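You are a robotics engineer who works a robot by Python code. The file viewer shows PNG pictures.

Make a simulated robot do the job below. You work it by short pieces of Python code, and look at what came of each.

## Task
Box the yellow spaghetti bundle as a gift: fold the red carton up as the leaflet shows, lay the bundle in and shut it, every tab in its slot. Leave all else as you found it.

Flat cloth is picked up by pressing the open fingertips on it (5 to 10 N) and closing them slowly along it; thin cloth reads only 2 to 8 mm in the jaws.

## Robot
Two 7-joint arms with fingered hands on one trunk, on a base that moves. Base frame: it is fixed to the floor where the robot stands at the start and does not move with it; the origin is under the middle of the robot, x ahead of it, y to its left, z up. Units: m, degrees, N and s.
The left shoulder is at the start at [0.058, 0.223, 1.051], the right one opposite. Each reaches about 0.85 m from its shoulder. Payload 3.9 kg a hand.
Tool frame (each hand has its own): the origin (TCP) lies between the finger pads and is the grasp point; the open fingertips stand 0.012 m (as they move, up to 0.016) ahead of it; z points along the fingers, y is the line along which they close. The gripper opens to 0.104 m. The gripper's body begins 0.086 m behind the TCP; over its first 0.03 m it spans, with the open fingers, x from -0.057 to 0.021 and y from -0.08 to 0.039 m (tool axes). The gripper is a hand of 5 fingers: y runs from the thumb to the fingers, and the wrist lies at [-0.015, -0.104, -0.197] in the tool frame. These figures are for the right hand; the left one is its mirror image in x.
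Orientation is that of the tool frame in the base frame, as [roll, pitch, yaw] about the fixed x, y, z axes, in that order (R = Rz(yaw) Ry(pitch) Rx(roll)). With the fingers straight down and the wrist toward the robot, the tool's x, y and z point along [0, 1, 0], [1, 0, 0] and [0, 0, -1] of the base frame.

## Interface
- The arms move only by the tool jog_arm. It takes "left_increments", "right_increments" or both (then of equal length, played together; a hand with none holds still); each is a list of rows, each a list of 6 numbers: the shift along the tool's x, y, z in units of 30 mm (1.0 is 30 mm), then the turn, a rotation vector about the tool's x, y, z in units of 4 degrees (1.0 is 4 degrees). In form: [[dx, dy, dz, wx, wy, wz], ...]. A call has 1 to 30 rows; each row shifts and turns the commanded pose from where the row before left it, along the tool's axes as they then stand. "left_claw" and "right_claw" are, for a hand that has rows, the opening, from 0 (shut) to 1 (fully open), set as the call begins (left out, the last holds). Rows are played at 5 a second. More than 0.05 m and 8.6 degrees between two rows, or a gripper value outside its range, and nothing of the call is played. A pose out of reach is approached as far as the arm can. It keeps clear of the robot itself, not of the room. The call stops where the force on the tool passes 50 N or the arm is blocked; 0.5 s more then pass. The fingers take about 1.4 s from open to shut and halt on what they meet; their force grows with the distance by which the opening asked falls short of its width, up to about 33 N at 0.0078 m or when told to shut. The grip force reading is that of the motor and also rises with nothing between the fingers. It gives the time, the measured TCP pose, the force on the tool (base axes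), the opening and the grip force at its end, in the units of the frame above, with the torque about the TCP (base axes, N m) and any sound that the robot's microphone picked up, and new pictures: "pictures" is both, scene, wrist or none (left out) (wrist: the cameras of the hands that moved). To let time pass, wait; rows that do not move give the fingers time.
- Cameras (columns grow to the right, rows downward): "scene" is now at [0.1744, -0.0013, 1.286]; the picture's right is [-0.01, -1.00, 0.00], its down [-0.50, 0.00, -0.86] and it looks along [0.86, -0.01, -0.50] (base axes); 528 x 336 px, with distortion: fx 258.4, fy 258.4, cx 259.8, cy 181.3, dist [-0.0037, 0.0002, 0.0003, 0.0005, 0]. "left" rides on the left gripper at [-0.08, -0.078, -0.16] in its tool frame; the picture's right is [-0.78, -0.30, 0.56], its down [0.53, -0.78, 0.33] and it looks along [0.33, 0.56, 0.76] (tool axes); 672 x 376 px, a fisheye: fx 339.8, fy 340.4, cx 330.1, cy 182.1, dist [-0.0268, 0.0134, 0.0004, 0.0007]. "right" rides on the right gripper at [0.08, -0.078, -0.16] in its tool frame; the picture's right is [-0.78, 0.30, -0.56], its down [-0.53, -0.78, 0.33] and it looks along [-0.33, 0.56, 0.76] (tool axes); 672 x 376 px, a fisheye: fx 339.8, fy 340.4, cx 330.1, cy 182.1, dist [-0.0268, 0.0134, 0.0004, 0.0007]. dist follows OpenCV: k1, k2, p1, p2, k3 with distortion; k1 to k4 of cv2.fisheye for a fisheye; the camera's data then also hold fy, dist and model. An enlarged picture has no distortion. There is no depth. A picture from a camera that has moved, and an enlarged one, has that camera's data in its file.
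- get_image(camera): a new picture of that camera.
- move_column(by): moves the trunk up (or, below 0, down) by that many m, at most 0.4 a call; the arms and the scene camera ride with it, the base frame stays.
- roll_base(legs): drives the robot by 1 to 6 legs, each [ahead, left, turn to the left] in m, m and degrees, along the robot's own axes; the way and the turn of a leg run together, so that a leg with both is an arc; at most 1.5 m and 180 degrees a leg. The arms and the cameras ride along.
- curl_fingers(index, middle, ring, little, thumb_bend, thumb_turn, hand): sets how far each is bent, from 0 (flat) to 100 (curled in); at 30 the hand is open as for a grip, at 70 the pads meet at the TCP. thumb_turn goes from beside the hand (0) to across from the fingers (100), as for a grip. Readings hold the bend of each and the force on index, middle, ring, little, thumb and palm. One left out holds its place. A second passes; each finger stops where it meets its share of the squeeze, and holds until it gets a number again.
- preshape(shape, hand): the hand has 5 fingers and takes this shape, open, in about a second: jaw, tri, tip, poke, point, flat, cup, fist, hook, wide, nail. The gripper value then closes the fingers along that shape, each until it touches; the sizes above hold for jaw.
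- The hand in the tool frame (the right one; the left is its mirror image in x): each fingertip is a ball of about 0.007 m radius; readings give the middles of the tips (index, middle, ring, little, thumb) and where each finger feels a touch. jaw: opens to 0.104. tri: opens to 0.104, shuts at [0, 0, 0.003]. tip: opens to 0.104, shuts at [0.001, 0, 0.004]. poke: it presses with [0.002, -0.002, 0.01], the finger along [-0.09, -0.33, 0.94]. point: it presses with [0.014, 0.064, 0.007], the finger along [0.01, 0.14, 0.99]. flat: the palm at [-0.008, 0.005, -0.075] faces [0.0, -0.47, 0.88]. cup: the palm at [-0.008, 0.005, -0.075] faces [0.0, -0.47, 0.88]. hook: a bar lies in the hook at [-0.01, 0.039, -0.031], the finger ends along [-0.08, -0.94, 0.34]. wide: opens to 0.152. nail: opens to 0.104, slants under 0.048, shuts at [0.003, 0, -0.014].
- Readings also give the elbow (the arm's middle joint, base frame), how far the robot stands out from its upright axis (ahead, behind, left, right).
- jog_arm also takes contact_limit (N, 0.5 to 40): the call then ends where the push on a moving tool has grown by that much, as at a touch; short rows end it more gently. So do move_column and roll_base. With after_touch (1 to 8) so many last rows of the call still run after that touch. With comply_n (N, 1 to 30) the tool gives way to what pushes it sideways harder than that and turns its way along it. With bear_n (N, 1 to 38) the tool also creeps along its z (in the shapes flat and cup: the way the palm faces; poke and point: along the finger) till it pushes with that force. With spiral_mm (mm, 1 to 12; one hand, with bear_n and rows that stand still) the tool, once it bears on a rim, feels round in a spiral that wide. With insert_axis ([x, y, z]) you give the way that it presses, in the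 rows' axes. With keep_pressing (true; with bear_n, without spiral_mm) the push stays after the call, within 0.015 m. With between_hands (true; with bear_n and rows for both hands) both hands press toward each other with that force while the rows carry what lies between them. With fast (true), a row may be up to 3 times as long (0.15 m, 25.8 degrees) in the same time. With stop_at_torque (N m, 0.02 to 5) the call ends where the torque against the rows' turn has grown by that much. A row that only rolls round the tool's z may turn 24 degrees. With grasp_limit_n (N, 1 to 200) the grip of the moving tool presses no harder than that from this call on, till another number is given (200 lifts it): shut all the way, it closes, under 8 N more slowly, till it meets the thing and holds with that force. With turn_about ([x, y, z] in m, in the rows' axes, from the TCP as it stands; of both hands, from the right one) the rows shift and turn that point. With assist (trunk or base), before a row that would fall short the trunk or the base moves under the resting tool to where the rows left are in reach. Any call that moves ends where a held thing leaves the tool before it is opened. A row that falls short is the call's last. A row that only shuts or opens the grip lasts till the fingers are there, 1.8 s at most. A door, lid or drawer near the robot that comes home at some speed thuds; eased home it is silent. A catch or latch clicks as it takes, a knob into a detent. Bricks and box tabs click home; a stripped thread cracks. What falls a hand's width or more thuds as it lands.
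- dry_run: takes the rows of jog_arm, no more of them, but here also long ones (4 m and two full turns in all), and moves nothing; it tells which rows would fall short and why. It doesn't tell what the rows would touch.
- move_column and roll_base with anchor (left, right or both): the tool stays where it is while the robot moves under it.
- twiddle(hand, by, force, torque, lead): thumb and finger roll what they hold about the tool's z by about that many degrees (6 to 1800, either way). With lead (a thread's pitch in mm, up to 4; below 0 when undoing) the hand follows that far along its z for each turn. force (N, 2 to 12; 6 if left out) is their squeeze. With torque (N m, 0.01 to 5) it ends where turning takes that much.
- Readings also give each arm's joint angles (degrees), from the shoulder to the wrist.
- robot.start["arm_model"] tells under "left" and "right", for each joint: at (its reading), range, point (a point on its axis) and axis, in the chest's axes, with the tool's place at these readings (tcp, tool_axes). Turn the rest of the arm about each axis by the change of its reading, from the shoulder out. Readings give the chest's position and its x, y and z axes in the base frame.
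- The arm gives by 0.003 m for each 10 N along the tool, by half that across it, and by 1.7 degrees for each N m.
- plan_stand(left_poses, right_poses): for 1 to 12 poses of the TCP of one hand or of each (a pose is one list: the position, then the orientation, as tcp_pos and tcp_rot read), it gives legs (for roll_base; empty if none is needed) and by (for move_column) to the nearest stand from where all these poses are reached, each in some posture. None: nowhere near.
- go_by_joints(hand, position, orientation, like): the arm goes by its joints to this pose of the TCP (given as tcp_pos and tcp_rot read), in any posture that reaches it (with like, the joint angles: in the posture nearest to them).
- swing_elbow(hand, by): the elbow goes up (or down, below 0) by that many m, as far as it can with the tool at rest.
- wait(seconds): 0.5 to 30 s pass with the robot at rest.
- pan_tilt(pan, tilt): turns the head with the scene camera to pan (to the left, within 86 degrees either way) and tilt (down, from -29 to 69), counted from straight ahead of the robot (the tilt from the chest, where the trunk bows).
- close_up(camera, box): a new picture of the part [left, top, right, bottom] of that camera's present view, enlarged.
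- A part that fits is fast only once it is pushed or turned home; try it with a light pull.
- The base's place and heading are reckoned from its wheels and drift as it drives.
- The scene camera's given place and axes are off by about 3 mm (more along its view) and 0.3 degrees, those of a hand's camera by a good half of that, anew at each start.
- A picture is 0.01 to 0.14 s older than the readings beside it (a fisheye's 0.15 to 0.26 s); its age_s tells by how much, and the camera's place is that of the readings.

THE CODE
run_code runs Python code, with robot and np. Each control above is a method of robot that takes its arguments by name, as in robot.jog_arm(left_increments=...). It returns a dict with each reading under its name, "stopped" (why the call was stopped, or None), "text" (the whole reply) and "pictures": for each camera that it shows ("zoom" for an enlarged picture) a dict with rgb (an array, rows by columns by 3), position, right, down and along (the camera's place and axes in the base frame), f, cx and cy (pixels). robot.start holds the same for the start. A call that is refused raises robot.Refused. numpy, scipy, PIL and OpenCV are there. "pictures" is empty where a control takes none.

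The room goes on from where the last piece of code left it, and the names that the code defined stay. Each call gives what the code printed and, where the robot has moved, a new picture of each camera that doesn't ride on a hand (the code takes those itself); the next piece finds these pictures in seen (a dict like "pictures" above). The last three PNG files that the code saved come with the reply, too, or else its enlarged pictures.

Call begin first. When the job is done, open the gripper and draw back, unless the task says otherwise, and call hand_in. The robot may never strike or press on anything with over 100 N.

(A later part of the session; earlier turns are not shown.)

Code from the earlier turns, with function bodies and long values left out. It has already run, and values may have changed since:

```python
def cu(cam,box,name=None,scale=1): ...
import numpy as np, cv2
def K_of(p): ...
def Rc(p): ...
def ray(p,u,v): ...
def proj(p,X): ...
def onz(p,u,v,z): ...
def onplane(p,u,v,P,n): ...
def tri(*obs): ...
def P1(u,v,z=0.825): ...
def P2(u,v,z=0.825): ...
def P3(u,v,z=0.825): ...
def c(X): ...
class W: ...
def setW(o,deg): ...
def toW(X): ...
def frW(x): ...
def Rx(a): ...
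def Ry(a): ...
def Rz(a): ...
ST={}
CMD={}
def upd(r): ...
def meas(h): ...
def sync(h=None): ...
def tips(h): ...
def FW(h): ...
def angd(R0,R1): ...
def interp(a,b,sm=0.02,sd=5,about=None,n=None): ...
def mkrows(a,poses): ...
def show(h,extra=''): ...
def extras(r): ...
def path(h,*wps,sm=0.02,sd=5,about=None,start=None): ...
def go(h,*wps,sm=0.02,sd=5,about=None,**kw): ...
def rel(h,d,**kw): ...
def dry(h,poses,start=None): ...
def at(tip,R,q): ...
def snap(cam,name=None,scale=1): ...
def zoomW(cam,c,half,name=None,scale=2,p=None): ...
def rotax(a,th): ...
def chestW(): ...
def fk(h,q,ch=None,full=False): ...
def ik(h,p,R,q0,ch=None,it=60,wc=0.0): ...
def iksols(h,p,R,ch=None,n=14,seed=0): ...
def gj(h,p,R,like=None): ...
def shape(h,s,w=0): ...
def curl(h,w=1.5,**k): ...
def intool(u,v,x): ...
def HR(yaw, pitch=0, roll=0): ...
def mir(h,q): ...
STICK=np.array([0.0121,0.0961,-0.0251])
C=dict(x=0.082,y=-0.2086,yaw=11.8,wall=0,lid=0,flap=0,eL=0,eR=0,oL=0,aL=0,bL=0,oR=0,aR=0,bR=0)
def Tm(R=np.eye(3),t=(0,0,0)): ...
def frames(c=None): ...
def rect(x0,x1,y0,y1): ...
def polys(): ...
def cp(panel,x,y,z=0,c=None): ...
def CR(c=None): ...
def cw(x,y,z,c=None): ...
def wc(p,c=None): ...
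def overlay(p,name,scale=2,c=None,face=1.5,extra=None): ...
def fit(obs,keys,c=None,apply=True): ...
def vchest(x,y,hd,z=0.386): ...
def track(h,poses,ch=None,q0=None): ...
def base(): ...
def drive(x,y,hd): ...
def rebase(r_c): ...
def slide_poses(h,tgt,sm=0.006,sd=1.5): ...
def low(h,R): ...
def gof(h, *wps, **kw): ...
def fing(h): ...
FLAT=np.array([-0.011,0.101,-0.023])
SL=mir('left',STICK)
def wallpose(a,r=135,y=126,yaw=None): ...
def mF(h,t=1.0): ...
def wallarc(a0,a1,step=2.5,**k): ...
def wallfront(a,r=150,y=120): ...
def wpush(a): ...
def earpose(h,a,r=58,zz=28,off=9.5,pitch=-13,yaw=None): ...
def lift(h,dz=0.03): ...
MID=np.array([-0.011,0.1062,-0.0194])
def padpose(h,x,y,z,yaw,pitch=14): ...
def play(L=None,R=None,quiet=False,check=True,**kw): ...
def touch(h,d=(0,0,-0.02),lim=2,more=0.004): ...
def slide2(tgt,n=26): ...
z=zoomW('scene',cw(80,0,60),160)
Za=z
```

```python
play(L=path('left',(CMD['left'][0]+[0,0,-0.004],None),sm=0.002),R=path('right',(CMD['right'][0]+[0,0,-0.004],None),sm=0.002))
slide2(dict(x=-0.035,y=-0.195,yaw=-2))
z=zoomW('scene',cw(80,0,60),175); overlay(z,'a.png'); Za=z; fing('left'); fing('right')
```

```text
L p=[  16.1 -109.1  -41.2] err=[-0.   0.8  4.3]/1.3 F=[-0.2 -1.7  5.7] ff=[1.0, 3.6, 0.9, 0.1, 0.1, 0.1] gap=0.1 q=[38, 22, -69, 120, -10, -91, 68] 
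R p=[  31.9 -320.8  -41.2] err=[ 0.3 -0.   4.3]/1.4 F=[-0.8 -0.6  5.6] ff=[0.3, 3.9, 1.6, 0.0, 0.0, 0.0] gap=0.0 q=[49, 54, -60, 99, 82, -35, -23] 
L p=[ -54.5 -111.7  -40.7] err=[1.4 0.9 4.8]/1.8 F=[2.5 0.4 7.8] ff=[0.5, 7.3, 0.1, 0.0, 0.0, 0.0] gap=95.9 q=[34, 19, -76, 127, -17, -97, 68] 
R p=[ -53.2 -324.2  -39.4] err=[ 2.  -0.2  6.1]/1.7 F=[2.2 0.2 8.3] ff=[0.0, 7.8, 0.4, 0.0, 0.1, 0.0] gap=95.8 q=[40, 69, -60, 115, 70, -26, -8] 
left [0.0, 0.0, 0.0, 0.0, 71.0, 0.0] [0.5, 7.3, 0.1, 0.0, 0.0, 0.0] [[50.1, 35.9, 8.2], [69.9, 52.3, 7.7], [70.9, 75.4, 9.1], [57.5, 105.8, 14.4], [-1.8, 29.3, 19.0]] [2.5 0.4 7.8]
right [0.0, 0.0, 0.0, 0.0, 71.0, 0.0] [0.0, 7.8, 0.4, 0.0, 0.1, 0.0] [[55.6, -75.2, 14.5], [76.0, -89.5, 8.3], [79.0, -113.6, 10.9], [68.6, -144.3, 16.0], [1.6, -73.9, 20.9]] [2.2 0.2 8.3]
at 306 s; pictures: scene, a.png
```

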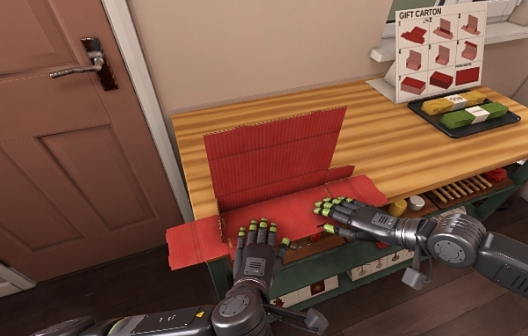

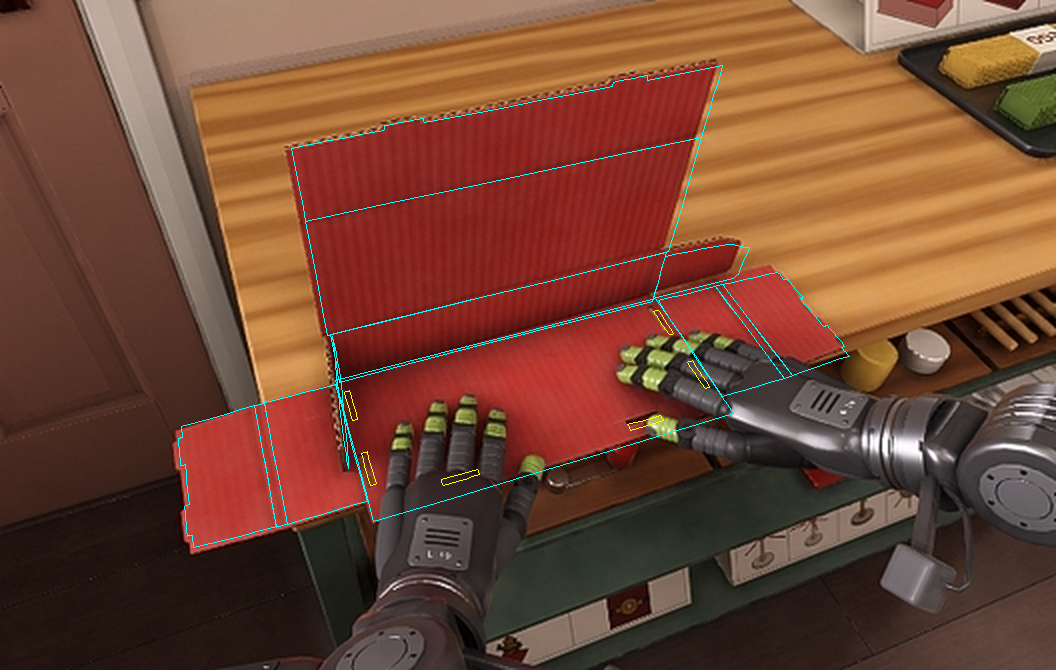

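```python
fit([(Za,2,'bL',(19.7,56,1.5),(192,551)),(Za,2,'bR',(121.2,56,1.5),(771,266)),(Za,2,'bR',(19.7,56,1.5),(845,350)),(Za,2,'base',(0,143.2,1.5),(371,520)),(Za,2,'flap',(57.5,142.7,1.5),(286,147)),(Za,2,'flap',(57.5,-142.7,1.5),(717,63))],['x','y','yaw','wall'])
play(L=path('left',(CMD['left'][0]+[0,0,0.03],None),sm=0.005),R=path('right',(CMD['right'][0]+[0,0,0.03],None),sm=0.005),quiet=True); sync()
def wingpose(h,a,r=100,x=30,yaw=0,pitch=42):
    s='L' if h=='left' else 'R'; g=1 if h=='left' else -1
    return at(cp('o'+s,x,r,-9,dict(C,**{'o'+s:a})),HR(C['yaw']-g*yaw,pitch),mir(h,STICK))
for stand in [(-0.46,-0.195,0,0.3),(-0.43,-0.195,0,0.3)]:
    ch=vchest(*stand); print(stand)
    q0=[50,50,-60,100,80,-40,-20]
    for o in track('right',[earpose('right',a,yaw=80) for a in(-10,50,118)],ch,q0): print('  ear',o)
    for o in track('right',[wingpose('right',a,yaw=30) for a in(-5,45,95)],ch,q0): print('  wing',o)
    for o in track('right',[(cw(55,-y_,z_),HR(90,0)) for y_,z_ in((220,100),(140,25))],ch,q0): print('  roll',o)
    for o in track('left',[at(cw(90,-30,5),HR(-35,24),mir('left',FLAT))],ch,q0): print('  hold',o)
```

```text
{'x': -0.0321, 'y': -0.1943, 'yaw': -1.2, 'wall': 90.3} res [ 0.1 -1.7  0.3  1.9 -2.   0.6  1.5  0.9  1.4  1.  -1.7 -0.1]
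(-0.46, -0.195, 0, 0.3)
  ear (array([ 79.,  45., -69.,  67.,  96., -81., -60.]), np.float64(0.0), 34, array([-0.19, -0.63,  0.23]))
  ear (array([ 76.,  54., -70.,  86.,  97., -77., -51.]), np.float64(0.0), 38, array([-0.22, -0.67,  0.23]))
  ear (array([ 77.,  50., -72.,  93.,  93., -75., -40.]), np.float64(0.0), 40, array([-0.21, -0.66,  0.23]))
  wing (array([ -2.,  69., -42., 106.,  67.,  26., -15.]), np.float64(0.0), 38, array([-0.42, -0.72,  0.17]))
  wing (array([ -6.,  78., -33., 122.,  94.,  23., -37.]), np.float64(0.0), 22, array([-0.42, -0.74,  0.22]))
  wing (array([ 28.,  75., -65., 132., 130.,  32., -73.]), np.float64(0.0), 12, array([-0.38, -0.73,  0.2 ]))
  roll (array([ 76.,  53., -61.,  92., 109., -81., -55.]), np.float64(0.0), 34, array([-0.22, -0.67,  0.23]))
  roll (array([ 69.,  44., -64.,  93.,  99., -72., -50.]), np.float64(0.0), 43, array([-0.2 , -0.63,  0.19]))
  hold (array([ 26.,  30., -52., 118.,   6., -49.,  33.]), np.float64(0.0), 26, array([-0.31,  0.18,  0.03]))
(-0.43, -0.195, 0, 0.3)
  ear (array([ 77.,  50., -69.,  77.,  96., -80., -56.]), np.float64(0.0), 35, array([-0.18, -0.66,  0.23]))
  ear (array([ 74.,  58., -69.,  93.,  96., -76., -48.]), np.float64(0.0), 39, array([-0.22, -0.69,  0.23]))
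  ear (array([ 75.,  54., -72., 101.,  92., -73., -36.]), np.float64(0.0), 42, array([-0.2 , -0.67,  0.23]))
  wing (array([-11.,  70., -36., 109.,  66.,  28., -17.]), np.float64(0.0), 35, array([-0.41, -0.72,  0.17]))
  wing (array([-11.,  83., -35., 125.,  93.,  31., -36.]), np.float64(0.0), 19, array([-0.39, -0.74,  0.24]))
  wing (array([ 14.,  76., -55., 136., 126.,  33., -72.]), np.float64(0.0), 8, array([-0.37, -0.73,  0.21]))
  roll (array([ 74.,  58., -60., 100., 109., -80., -52.]), np.float64(0.0), 35, array([-0.21, -0.69,  0.23]))
  roll (array([ 67.,  48., -64., 100.,  98., -70., -46.]), np.float64(0.0), 44, array([-0.18, -0.65,  0.19]))
  hold (array([ 21.,  31., -53., 122.,   2., -51.,  34.]), np.float64(0.0), 22, array([-0.3 ,  0.18,  0.02]))
at 308 s; pictures: scene
```

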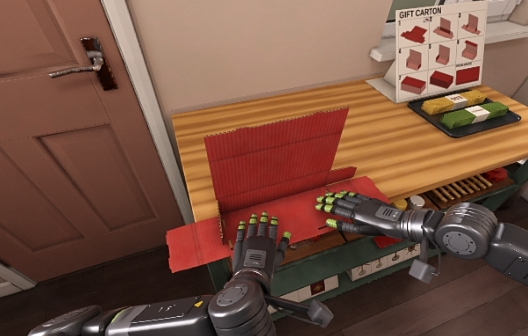

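```python
play(L=path('left',(CMD['left'][0]+[0,0,0.08],None)),R=path('right',(CMD['right'][0]+[0,0,0.08],None)),quiet=True)
drive(-0.47,-0.195,0)
z=zoomW('scene',cw(80,0,60),175); overlay(z,'a.png'); Za=z; show('left'); show('right')
```

```text
base [-0.477 -0.198  0.256] None  [0.528, 0.4, 0.324, 0.608]
L p=[-113.3 -205.9   64.3] err=[0. 0. 0.]/0.0 F=[-0.8  0.2 -0.5] ff=[0.0, 0.0, 0.0, 0.0, 0.0, 0.1] gap=95.9 q=[36, 7, -61, 136, -13, -115, 50] 
R p=[ -40.  -403.2   64.2] err=[0. 0. 0.]/0.0 F=[-1.1  0.4  0.3] ff=[0.0, 0.0, 0.1, 0.0, 0.1, 0.0] gap=0.0 q=[50, 73, -53, 124, 79, -40, -3]
at 312 s; pictures: scene, a.png
```

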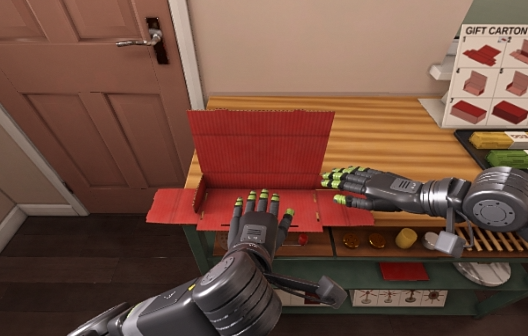

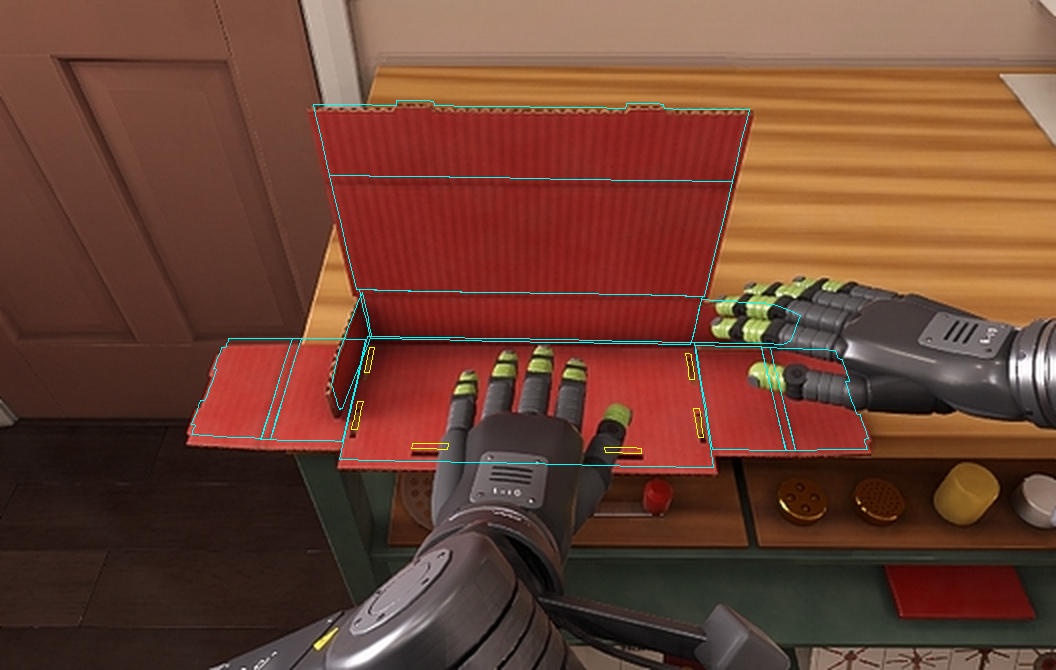

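```python
r=fit([(Za,2,'bL',(19.7,56,1.5),(187,443)),(Za,2,'bR',(19.7,56,1.5),(872,453)),(Za,2,'base',(0,143.2,1.5),(338,466)),(Za,2,'base',(0,-143.2,1.5),(718,471)),(Za,2,'flap',(57.5,142.7,1.5),(309,111)),(Za,2,'flap',(57.5,-142.7,1.5),(753,115))],['x','y','yaw'],apply=False); rebase(r.x)
def hold(h,x=92,y=15,yaw=30,pitch=20,depth=-6):
    g=1 if h=='left' else -1
    def pz(z): return at(cw(x,y,z),HR(C['yaw']-g*yaw,pitch),mir(h,MID))
    gof(h,pz(25),about=mir(h,MID),sm=0.012,quiet=True); go(h,pz(depth),sm=0.003,quiet=True); fing(h)
hold('left')
shape('right','point',1); curl('right',index=0)
Re=earpose('right',0,yaw=85)[1]
P=path('right',at(cw(90,-215,125),Re,STICK),at(cw(150,-200,95),Re,STICK),earpose('right',-10,yaw=85),about=STICK)
play(R=P)
z=zoomW('scene',cw(90,-130,30),100); overlay(z,'a.png'); Za=z
```

```text
{'x': -0.0381, 'y': -0.1954, 'yaw': -0.7} res [ 2.4  0.6 -1.7  0.3  1.3  1.6 -1.5  2.1  2.  -0.8 -2.4 -1.2]
left [0.0, 0.0, 0.0, 0.0, 71.0, 0.0] [3.6, 2.3, 3.0, 0.4, 0.1, 0.1] [[69.7, 0.4, 8.4], [90.4, 14.4, 9.1], [92.9, 38.9, 8.5], [82.1, 71.2, 8.4], [15.2, 0.3, 10.2]] [-1.   0.8  9.9]
right [0.0, 100.0, 100.0, 100.0, 98.0, 87.0] [[11.9, 95.6, -25.2], [-10.9, -6.8, -56.6], [-25.1, -9.5, -63.6], [-38.4, -11.0, -66.9], [18.5, 30.0, -26.8]]
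R p=[ 111.7 -493.1   27.4] err=[0.2 0.3 0.6]/0.3 F=[1.  0.6 0.1] ff=[0.0, 0.1, 0.0, 0.1, 0.1, 0.0] gap=50.7 q=[76, 38, -60, 57, 90, -88, -70]
at 328 s; pictures: scene, a.png
```

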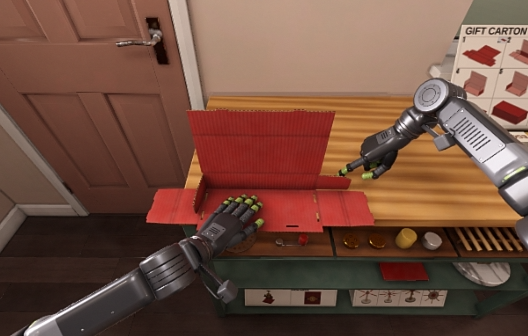

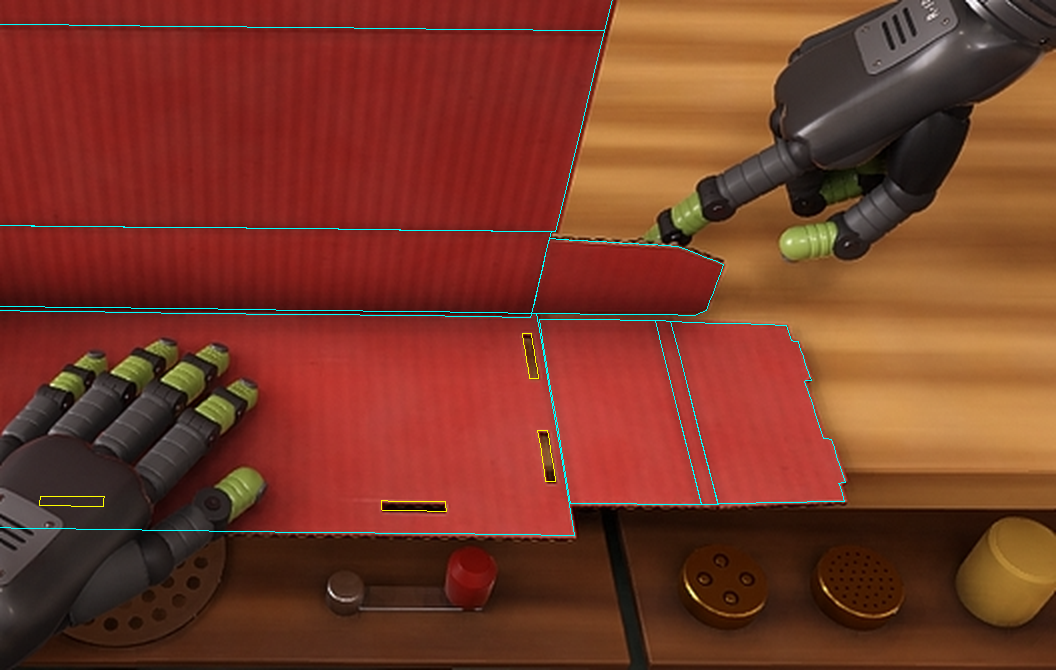

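```python
play(R=[earpose('right',a,yaw=85) for a in np.arange(-7,117,3)]); print(mF('right',2),ST['right_finger forces']); fing('right')
z=zoomW('scene',cw(90,-130,30),100); overlay(z,'a.png',c=dict(C,eR=110))
play(R=[earpose('right',a,yaw=85) for a in np.arange(112,55,-4)])
z=zoomW('scene',cw(90,-130,30),100); overlay(z,'b.png',c=dict(C,eR=87)); Za=z; fing('left')
```

```text
R p=[  36.4 -420.    26.7] err=[-0.9 -0.6  0.3]/0.4 F=[-0.2 -1.5 -0.8] ff=[0.9, 0.1, 0.1, 0.0, 0.0, 0.0] gap=60.4 q=[69, 45, -60, 86, 89, -83, -48] 
[-0.26 -0.26  0.11] [0.4, 0.0, 0.1, 0.1, 0.0, 0.0]
right [1.0, 100.0, 100.0, 100.0, 98.0, 87.0] [0.4, 0.0, 0.1, 0.1, 0.0, 0.0] [[69.8, -125.6, 27.7], [84.5, -218.3, 83.7], [98.6, -220.5, 91.1], [111.8, -222.3, 94.7], [57.7, -186.9, 46.2]] [ 0.2 -0.3  1.5]
R p=[  51.2 -476.4   27.2] err=[1.5 0.4 0.8]/0.2 F=[-0.3  0.2 -0.4] ff=[0.0, 0.1, 0.1, 0.0, 0.0, 0.1] gap=50.3 q=[69, 48, -58, 80, 91, -85, -58] 
left [0.0, 0.0, 0.0, 0.0, 71.0, 0.0] [2.5, 8.6, 0.4, 0.0, 0.0, 0.0] [[70.8, 1.8, 7.8], [90.9, 15.1, 7.7], [93.8, 39.7, 10.3], [83.4, 71.6, 10.4], [15.9, 0.8, 12.2]] [ 0.5  0.2 12. ]
at 344 s; pictures: scene, a.png, b.png
```

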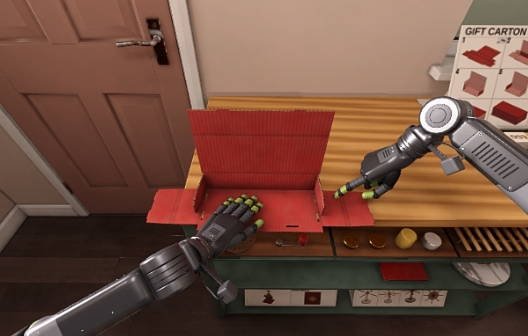

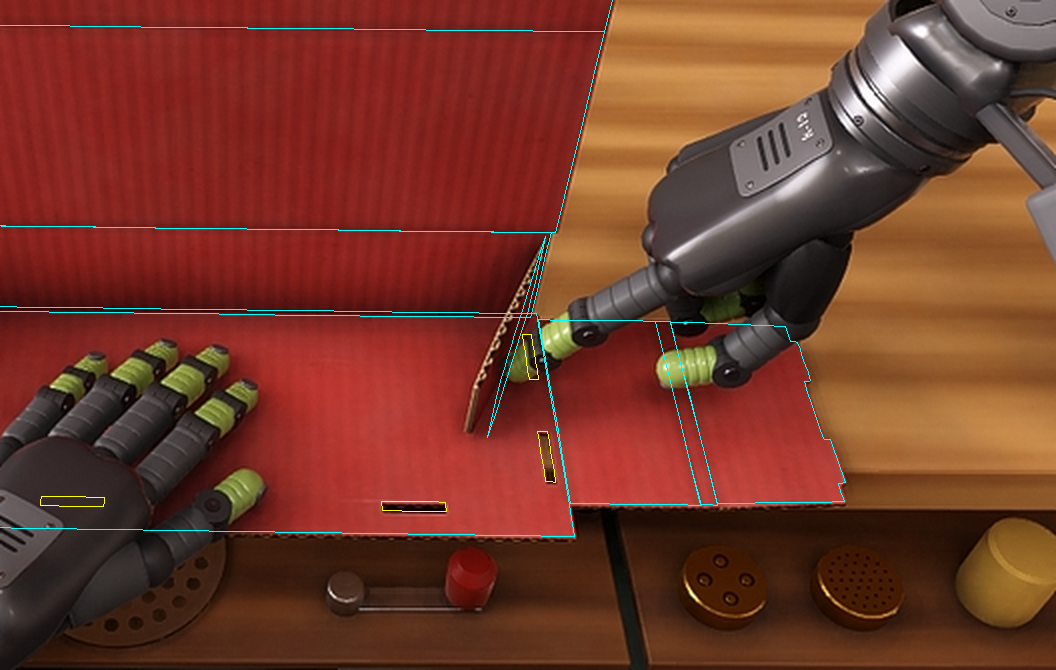

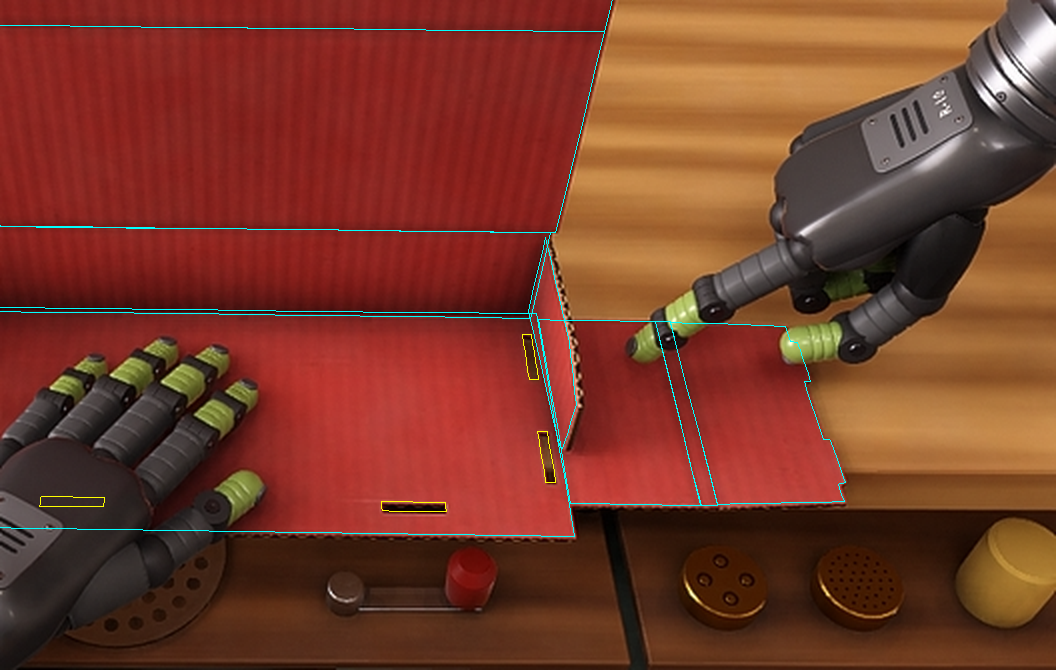

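```python
C['eR']=85
print('table edge',[wc(toW(onz(Za,(u+.5)/2-.5,(v+.5)/2-.5,W.o[2]))).round(1) for u,v in((850,472),(1050,474))])
def wingpose(h,a,r=95,x=25,yaw=35,pitch=42,off=9):
    s='L' if h=='left' else 'R'; g=1 if h=='left' else -1
    return at(cp('o'+s,x,r,-off,dict(C,**{'o'+s:a})),HR(C['yaw']-g*yaw,pitch),mir(h,STICK))
Rw=wingpose('right',0)[1]
P=path('right',at(cw(40,-240,80),Re,STICK),at(cw(-15,-260,70),Rw,STICK),at(cw(-15,-260,-16),Rw,STICK),wingpose('right',0,off=17),about=STICK,sm=0.012)
print(dry('right',P+[wingpose('right',a,x=45) for a in range(10,101,10)]))
play(R=P); fing('right')
z=zoomW('scene',cw(50,-190,30),100); overlay(z,'a.png'); Za=z
snap('right','b.png',1.3);
```

```text
table edge [array([  37.6, -272.9,    0. ]), array([  38.1, -362.5,    0. ])]
every row is in reach
right fingertips at the last pose, as now bent (base frame): [[0.831, 0.722, 0.915], [0.74, 0.679, 0.871], [0.737, 0.663, 0.874], [0.737, 0.651, 0.877], [0.78, 0.717, 0.874]]
R p=[ -51.  -474.1  -98.5] err=[-0.1  0.1 -0. ]/0.3 F=[ 0.4 -0.3  0.6] ff=[0.0, 0.0, 0.0, 0.0, 0.0, 0.0] gap=50.3 q=[-14, 26, 12, 102, 105, -40, -83] 
right [1.0, 100.0, 100.0, 100.0, 98.0, 87.0] [0.0, 0.0, 0.0, 0.0, 0.0, 0.0] [[24.2, -238.6, -16.4], [-41.9, -313.6, -61.0], [-39.2, -329.1, -57.5], [-34.3, -341.9, -56.0], [-20.1, -262.4, -58.6]] [ 0.4 -0.3  0.6]
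at 353 s; pictures: scene, a.png, b.png
```

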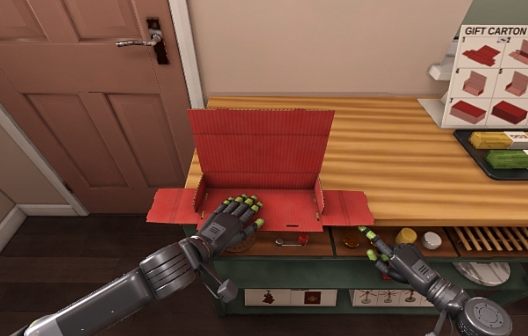

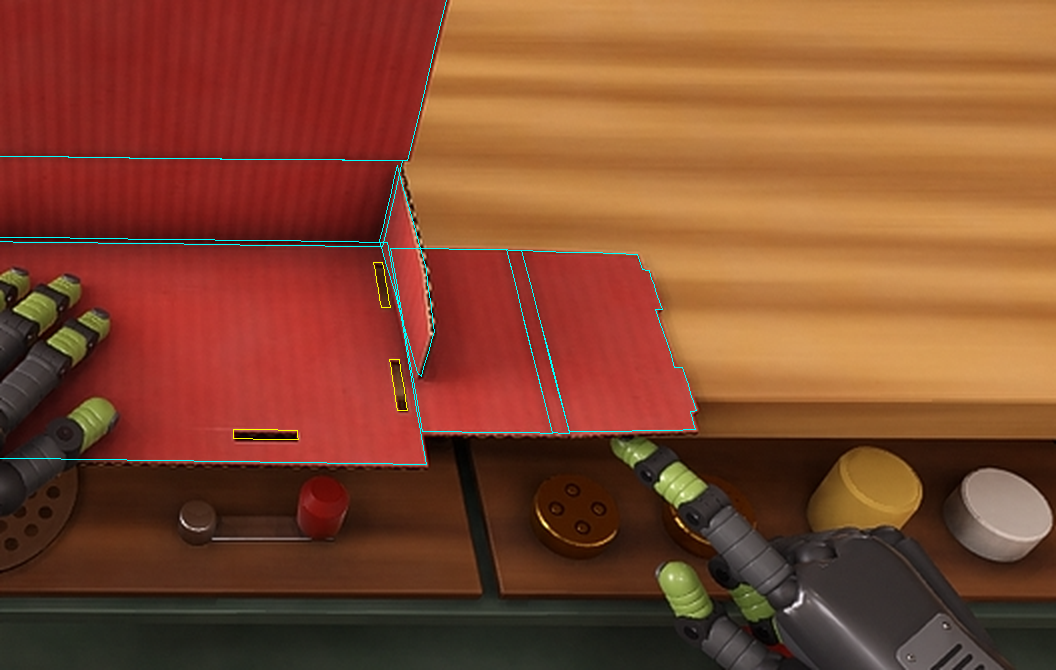

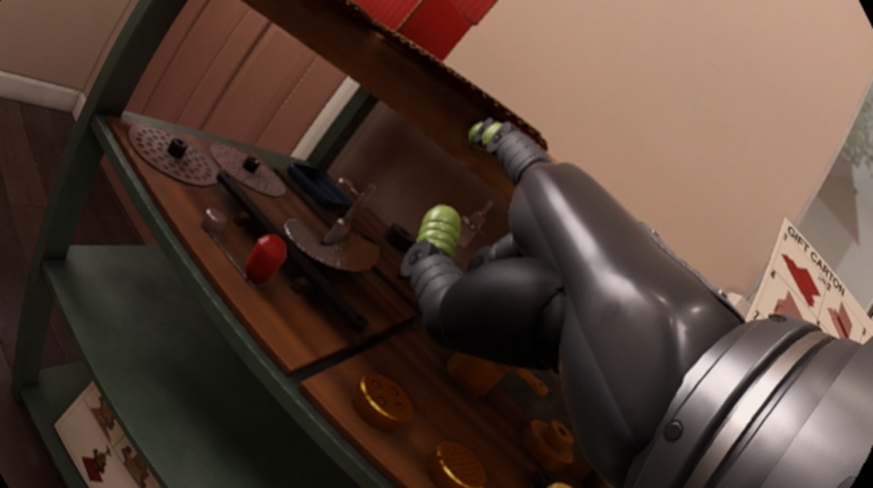

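```python
P=path('right',wingpose('right',0,x=26),sm=0.003)+[wingpose('right',a,x=np.interp(a,[0,12,24],[26,26,45])) for a in np.arange(2,46,2)]
play(R=P); print(mF('right'),ST['right_finger forces']); fing('left')
z=zoomW('scene',cw(50,-170,40),100); overlay(z,'a.png',c=dict(C,oR=44)); Za=z
```

```text
R p=[ -29.1 -455.6  -22.8] err=[ 1.4 -1.4 -0.9]/0.2 F=[ 1.3 -0.4 -0.4] ff=[1.1, 0.1, 0.0, 0.0, 0.0, 0.1] gap=49.8 q=[-13, 34, 9, 113, 93, -33, -59] 
[ 0.12 -0.36 -0.62] [0.7, 0.0, 0.0, 0.0, 0.1, 0.0]
left [0.0, 0.0, 0.0, 0.0, 71.0, 0.0] [1.3, 8.4, 1.7, 0.0, 0.0, 0.0] [[69.4, 1.3, 9.4], [90.0, 16.6, 8.2], [92.1, 40.2, 9.0], [83.0, 71.3, 11.8], [15.5, 0.5, 13.5]] [ 2.3 -1.3 10.9]
at 360 s; pictures: scene, a.png
```

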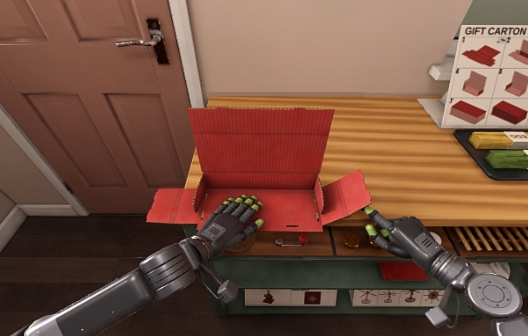

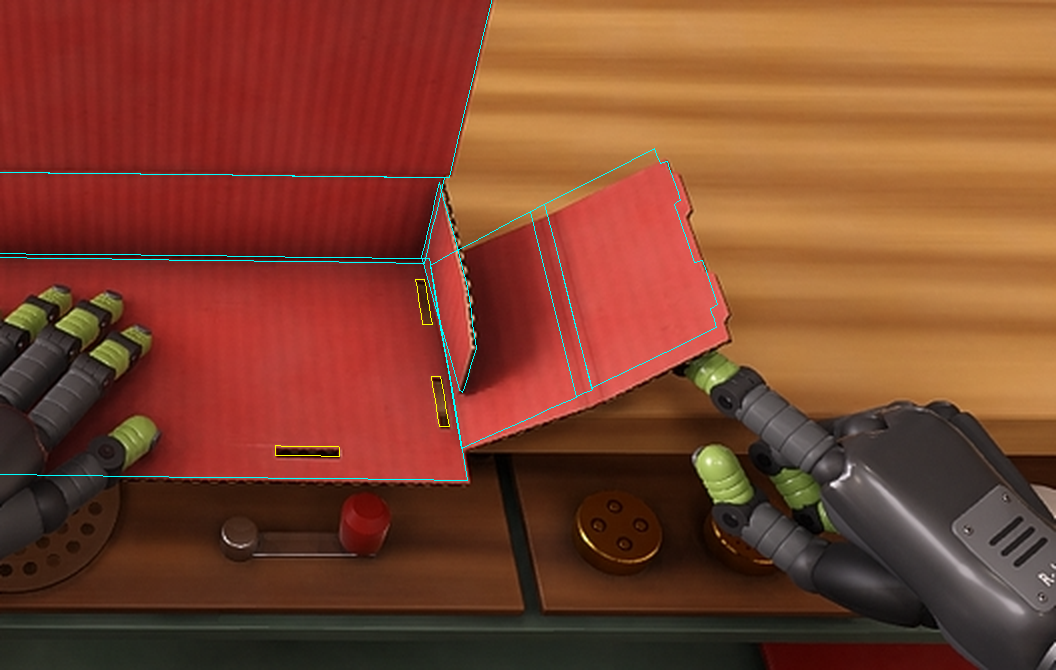

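```python
play(R=[wingpose('right',a,x=np.interp(a,[44,70],[45,55]),off=6,yaw=np.interp(a,[44,90],[35,50])) for a in np.arange(44,91,2)]); print(mF('right'),ST['right_finger forces']); fing('right')
z=zoomW('scene',cw(60,-140,70),90); overlay(z,'a.png',c=dict(C,oR=90)); Za=z
snap('right','b.png',1.3);
```

```text
R p=[  -7.6 -395.7   13.2] err=[-0.3 -1.3 -0.3]/0.4 F=[ 0.4 -0.  -0.5] ff=[0.3, 0.0, 0.0, 0.1, 0.1, 0.1] gap=57.7 q=[2, 38, -1, 110, 96, -43, -57] 
[-0.17 -0.77  0.26] [0.4, 0.1, 0.0, 0.0, 0.0, 0.0]
right [0.0, 100.0, 100.0, 100.0, 98.0, 87.0] [0.4, 0.1, 0.0, 0.0, 0.0, 0.0] [[59.3, -153.8, 96.0], [9.5, -240.4, 50.6], [15.9, -254.7, 54.0], [23.9, -265.9, 55.4], [17.7, -185.4, 53.0]] [-0.3 -0.4 -0.4]
at 367 s; pictures: scene, a.png, b.png
```

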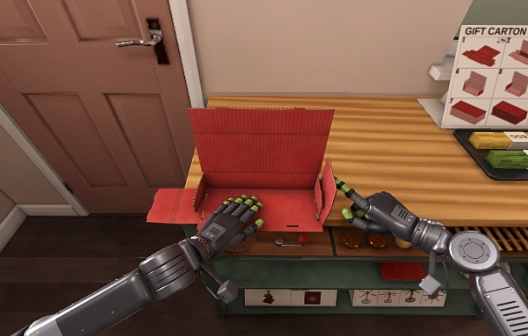

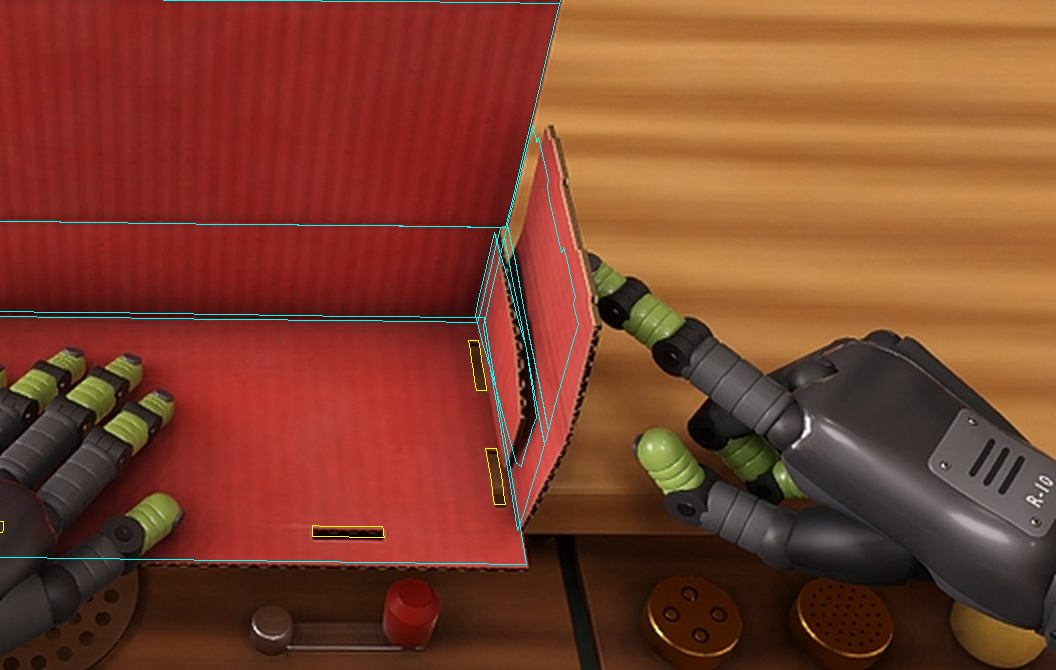

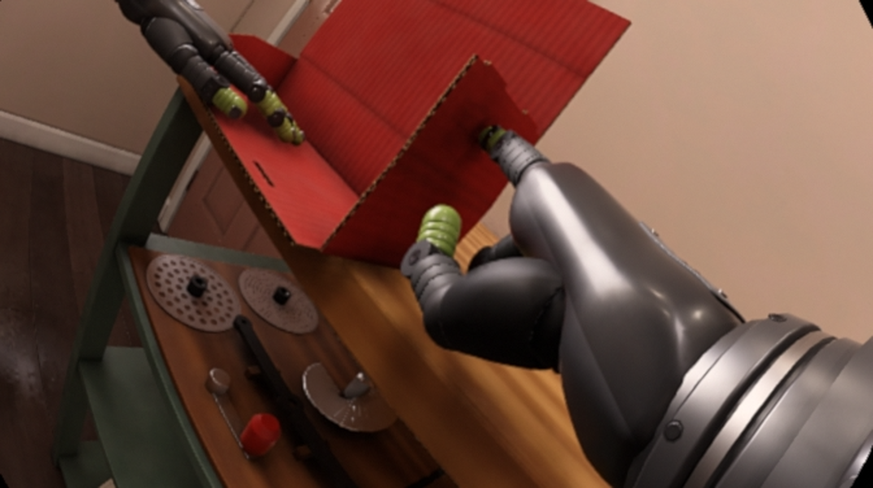

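```python
for a0,a1 in ((90,98),(98,106)):
    play(R=[wingpose('right',a,x=55,off=6,yaw=50) for a in np.arange(a0+2,a1+1,2)],quiet=True); print(mF('right'),ST['right_finger forces']); fing('right')
z=zoomW('scene',cw(60,-130,60),70); overlay(z,'a.png',c=dict(C,oR=100)); Za=z
Wa=snap('right'); zoomW('right',cw(20,-135,60),150,'b.png',1.5);
```

```text
[-0.05 -1.29  0.15] [1.1, 0.1, 0.0, 0.0, 0.0, 0.0]
right [3.0, 100.0, 100.0, 100.0, 98.0, 87.0] [1.1, 0.1, 0.0, 0.0, 0.0, 0.0] [[65.7, -145.4, 93.8], [11.4, -226.6, 52.5], [17.9, -240.8, 55.9], [25.9, -252.0, 57.4], [19.6, -171.5, 55.0]] [0.3 0.  0.6]
[ 0.08 -1.51  0.56] [2.2, 0.0, 0.0, 0.0, 0.1, 0.1]
right [0.0, 100.0, 100.0, 100.0, 98.0, 87.0] [2.2, 0.0, 0.0, 0.0, 0.1, 0.1] [[65.1, -130.7, 96.0], [10.7, -214.1, 50.6], [17.2, -228.4, 54.0], [25.2, -239.5, 55.5], [19.0, -159.0, 53.2]] [-0.4 -1.   1.8]
at 373 s; pictures: scene, a.png, b.png
```

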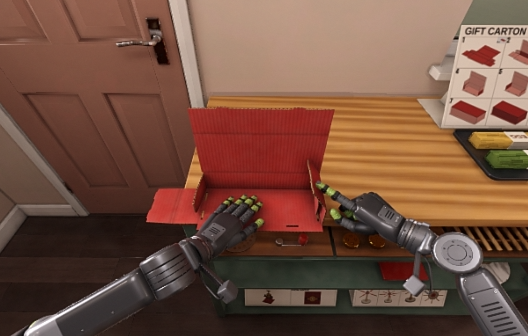

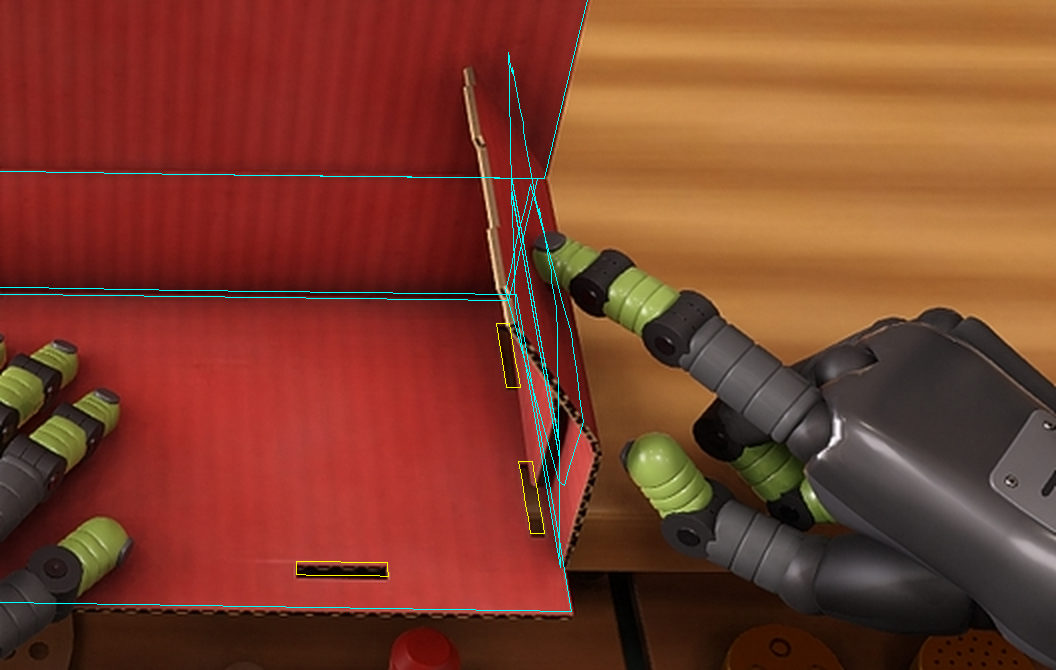

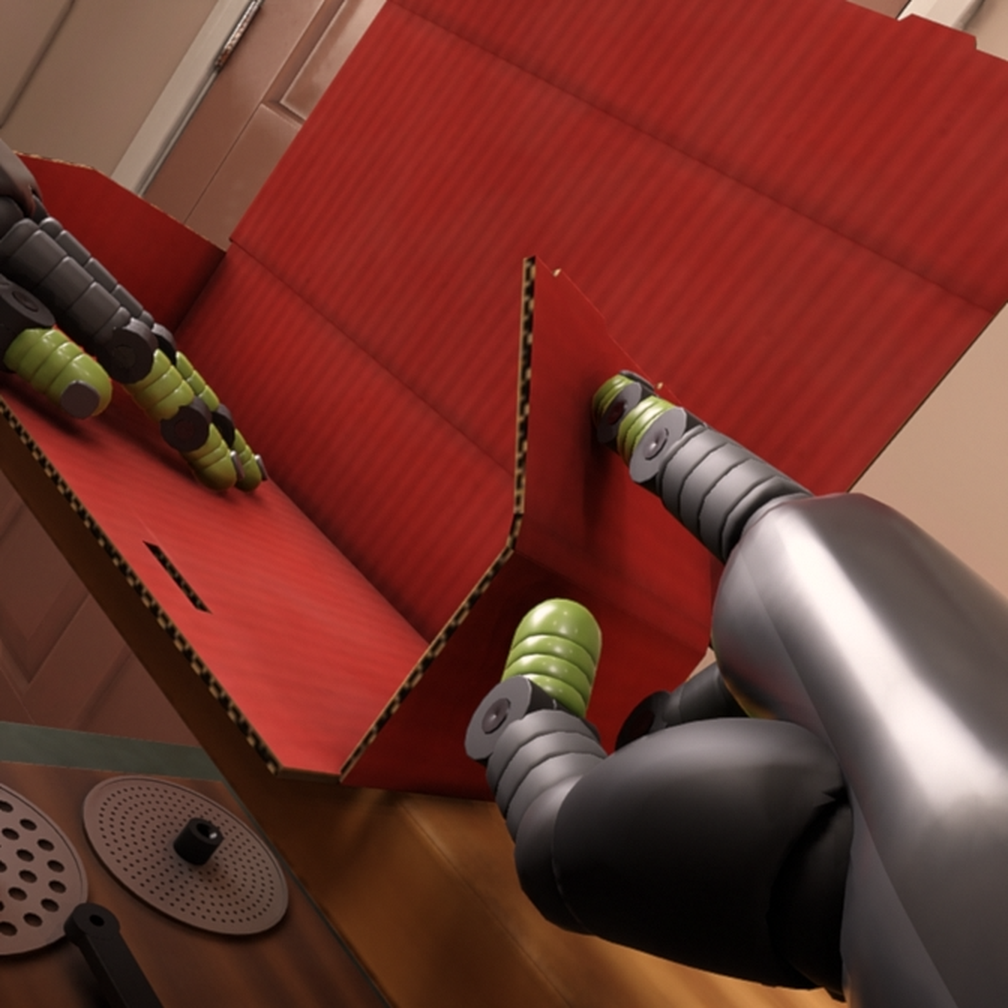

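```python
play(R=[wingpose('right',a,x=55,off=6,yaw=50) for a in np.arange(102,50,-4)],quiet=True)
go('right',at(cw(-10,-240,90),None or CMD['right'][1],STICK),quiet=True)
z=zoomW('scene',cw(60,-140,60),90); overlay(z,'a.png',c=dict(C,oR=65)); Za=z
shape('right','flat',1)
lift('left',0.03)
```

```text
at 381 s; pictures: scene, a.png
```

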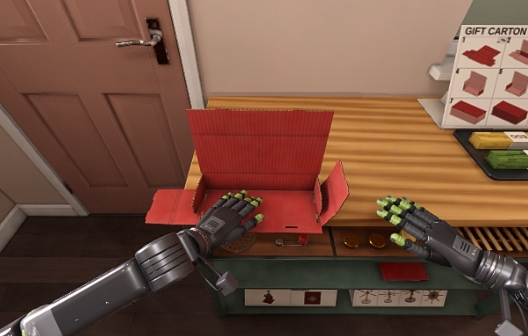

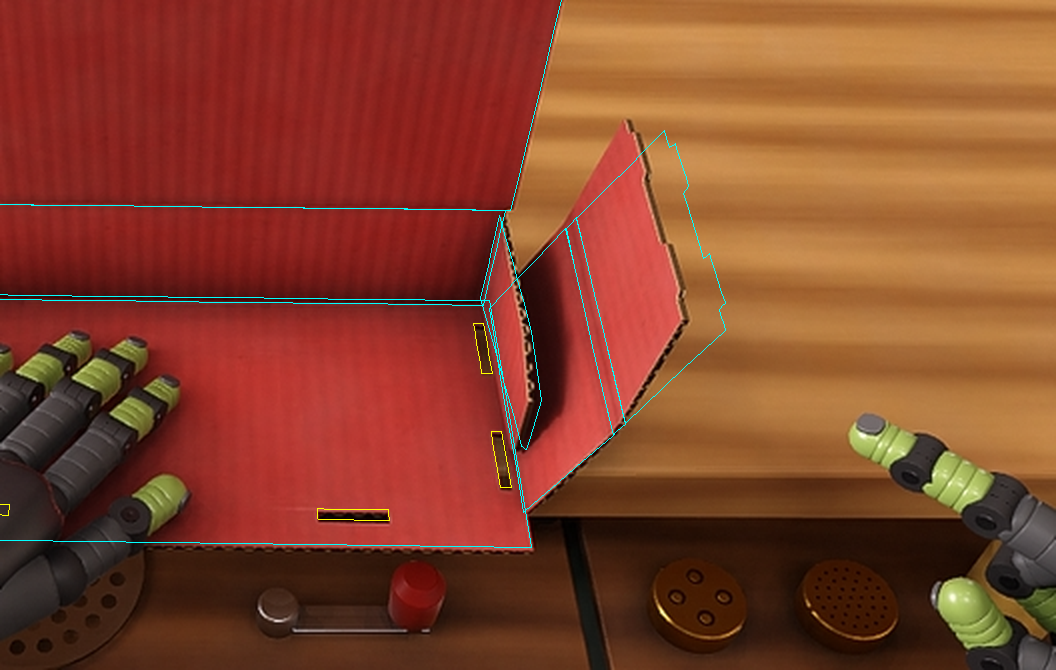

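```python
C.update(oR=65,aR=7,bR=6,eR=88)
ML=mir('left',MID)
go('left',padpose('left',50,60,100,-35,22),padpose('left',10,230,90,-50,30),about=ML,quiet=True)
shape('left','point',1); curl('left',index=0)
go('right',padpose('right',-15,-120,80,35,25),padpose('right',30,-30,50,30,20),about=MID,quiet=True)
hold('right',y=-15)
Rw=wingpose('left',0,yaw=50)[1]
P=path('left',at(cw(-15,270,60),Rw,SL),at(cw(-15,270,-16),Rw,SL),wingpose('left',0,off=17,x=45,yaw=50),about=SL,sm=0.012)
print(dry('left',P+[wingpose('left',a,x=50,yaw=50) for a in range(10,101,10)]))
play(L=P); fing('left')
z=zoomW('scene',cw(50,130,30),120); overlay(z,'a.png'); Za=z
```

```text
left [0.0, 100.0, 100.0, 100.0, 99.0, 87.0] [[-11.5, 95.7, -25.3], [10.3, -7.1, -57.1], [25.4, -10.0, -62.6], [37.9, -9.7, -66.5], [-18.1, 31.5, -26.8]]
Traceback (most recent call last):
  File "code55", line 6, in <module>
    go('right',padpose('right',-15,-120,80,35,25),padpose('right',30,-30,50,30,20),about=MID,quiet=True)
    ~~^^^^^^^^^^^^^^^^^^^^^^^^^^^^^^^^^^^^^^^^^^^^^^^^^^^^^^^^^^^^^^^^^^^^^^^^^^^^^^^^^^^^^^^^^^^^^^^^^^
  File "code41", line 8, in play
    if 'fall short' in t: raise RuntimeError(t.split('\n')[0])
                          ^^^^^^^^^^^^^^^^^^^^^^^^^^^^^^^^^^^^
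RuntimeError: right hand would fall short: row 8 (row 8: joint 4 at its end (1 is at the shoulder); short by 0.008 m and 1.0 degrees; another posture of the arm reaches the last pose; with assist the robot looks for a place from which the rows are in reach)
at 390 s; pictures: scene
```

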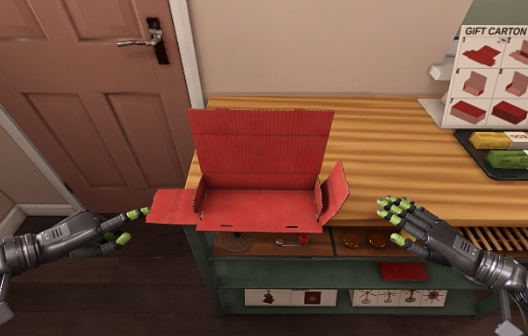

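```python
go('right',padpose('right',-8,-120,55,55,30),padpose('right',30,-30,45,40,22),about=MID,quiet=True)
hold('right',y=-15)
Rw=wingpose('left',0,yaw=50)[1]
P=path('left',at(cw(-15,270,60),Rw,SL),at(cw(-15,270,-16),Rw,SL),wingpose('left',0,off=17,x=45,yaw=50),about=SL,sm=0.012)
print(dry('left',P+[wingpose('left',a,x=50,yaw=50) for a in range(10,101,10)]))
play(L=P); fing('left')
z=zoomW('scene',cw(50,130,30),120); overlay(z,'a.png'); Za=z
```

```text
right [0.0, 0.0, 0.0, 0.0, 71.0, 0.0] [2.1, 4.3, 0.5, 0.5, 0.1, 0.0] [[68.3, -0.7, 5.9], [89.9, -12.8, 9.3], [92.1, -39.5, 6.9], [81.5, -69.6, 6.3], [13.1, 2.4, 8.9]] [-0.8 -1.7  7. ]
every row is in reach
left fingertips at the last pose, as now bent (base frame): [[0.94, 0.972, 0.917], [0.93, 1.072, 0.872], [0.943, 1.082, 0.873], [0.953, 1.089, 0.877], [0.919, 1.017, 0.875]]
L p=[ -6.3  94.6 -98.2] err=[0.4 0.7 0.3]/0.3 F=[-0.4  0.1 -0.1] ff=[0.0, 0.0, 0.0, 0.0, 0.0, 0.1] gap=50.8 q=[4, 31, 8, 82, 111, -61, -89] 
left [0.0, 100.0, 100.0, 100.0, 99.0, 87.0] [0.0, 0.0, 0.0, 0.0, 0.0, 0.1] [[45.6, 240.8, -15.1], [-0.5, 329.4, -60.7], [7.4, 343.6, -58.6], [15.4, 353.5, -55.6], [9.2, 273.7, -57.1]] [-0.4  0.1 -0.1]
at 403 s; pictures: scene, a.png
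```

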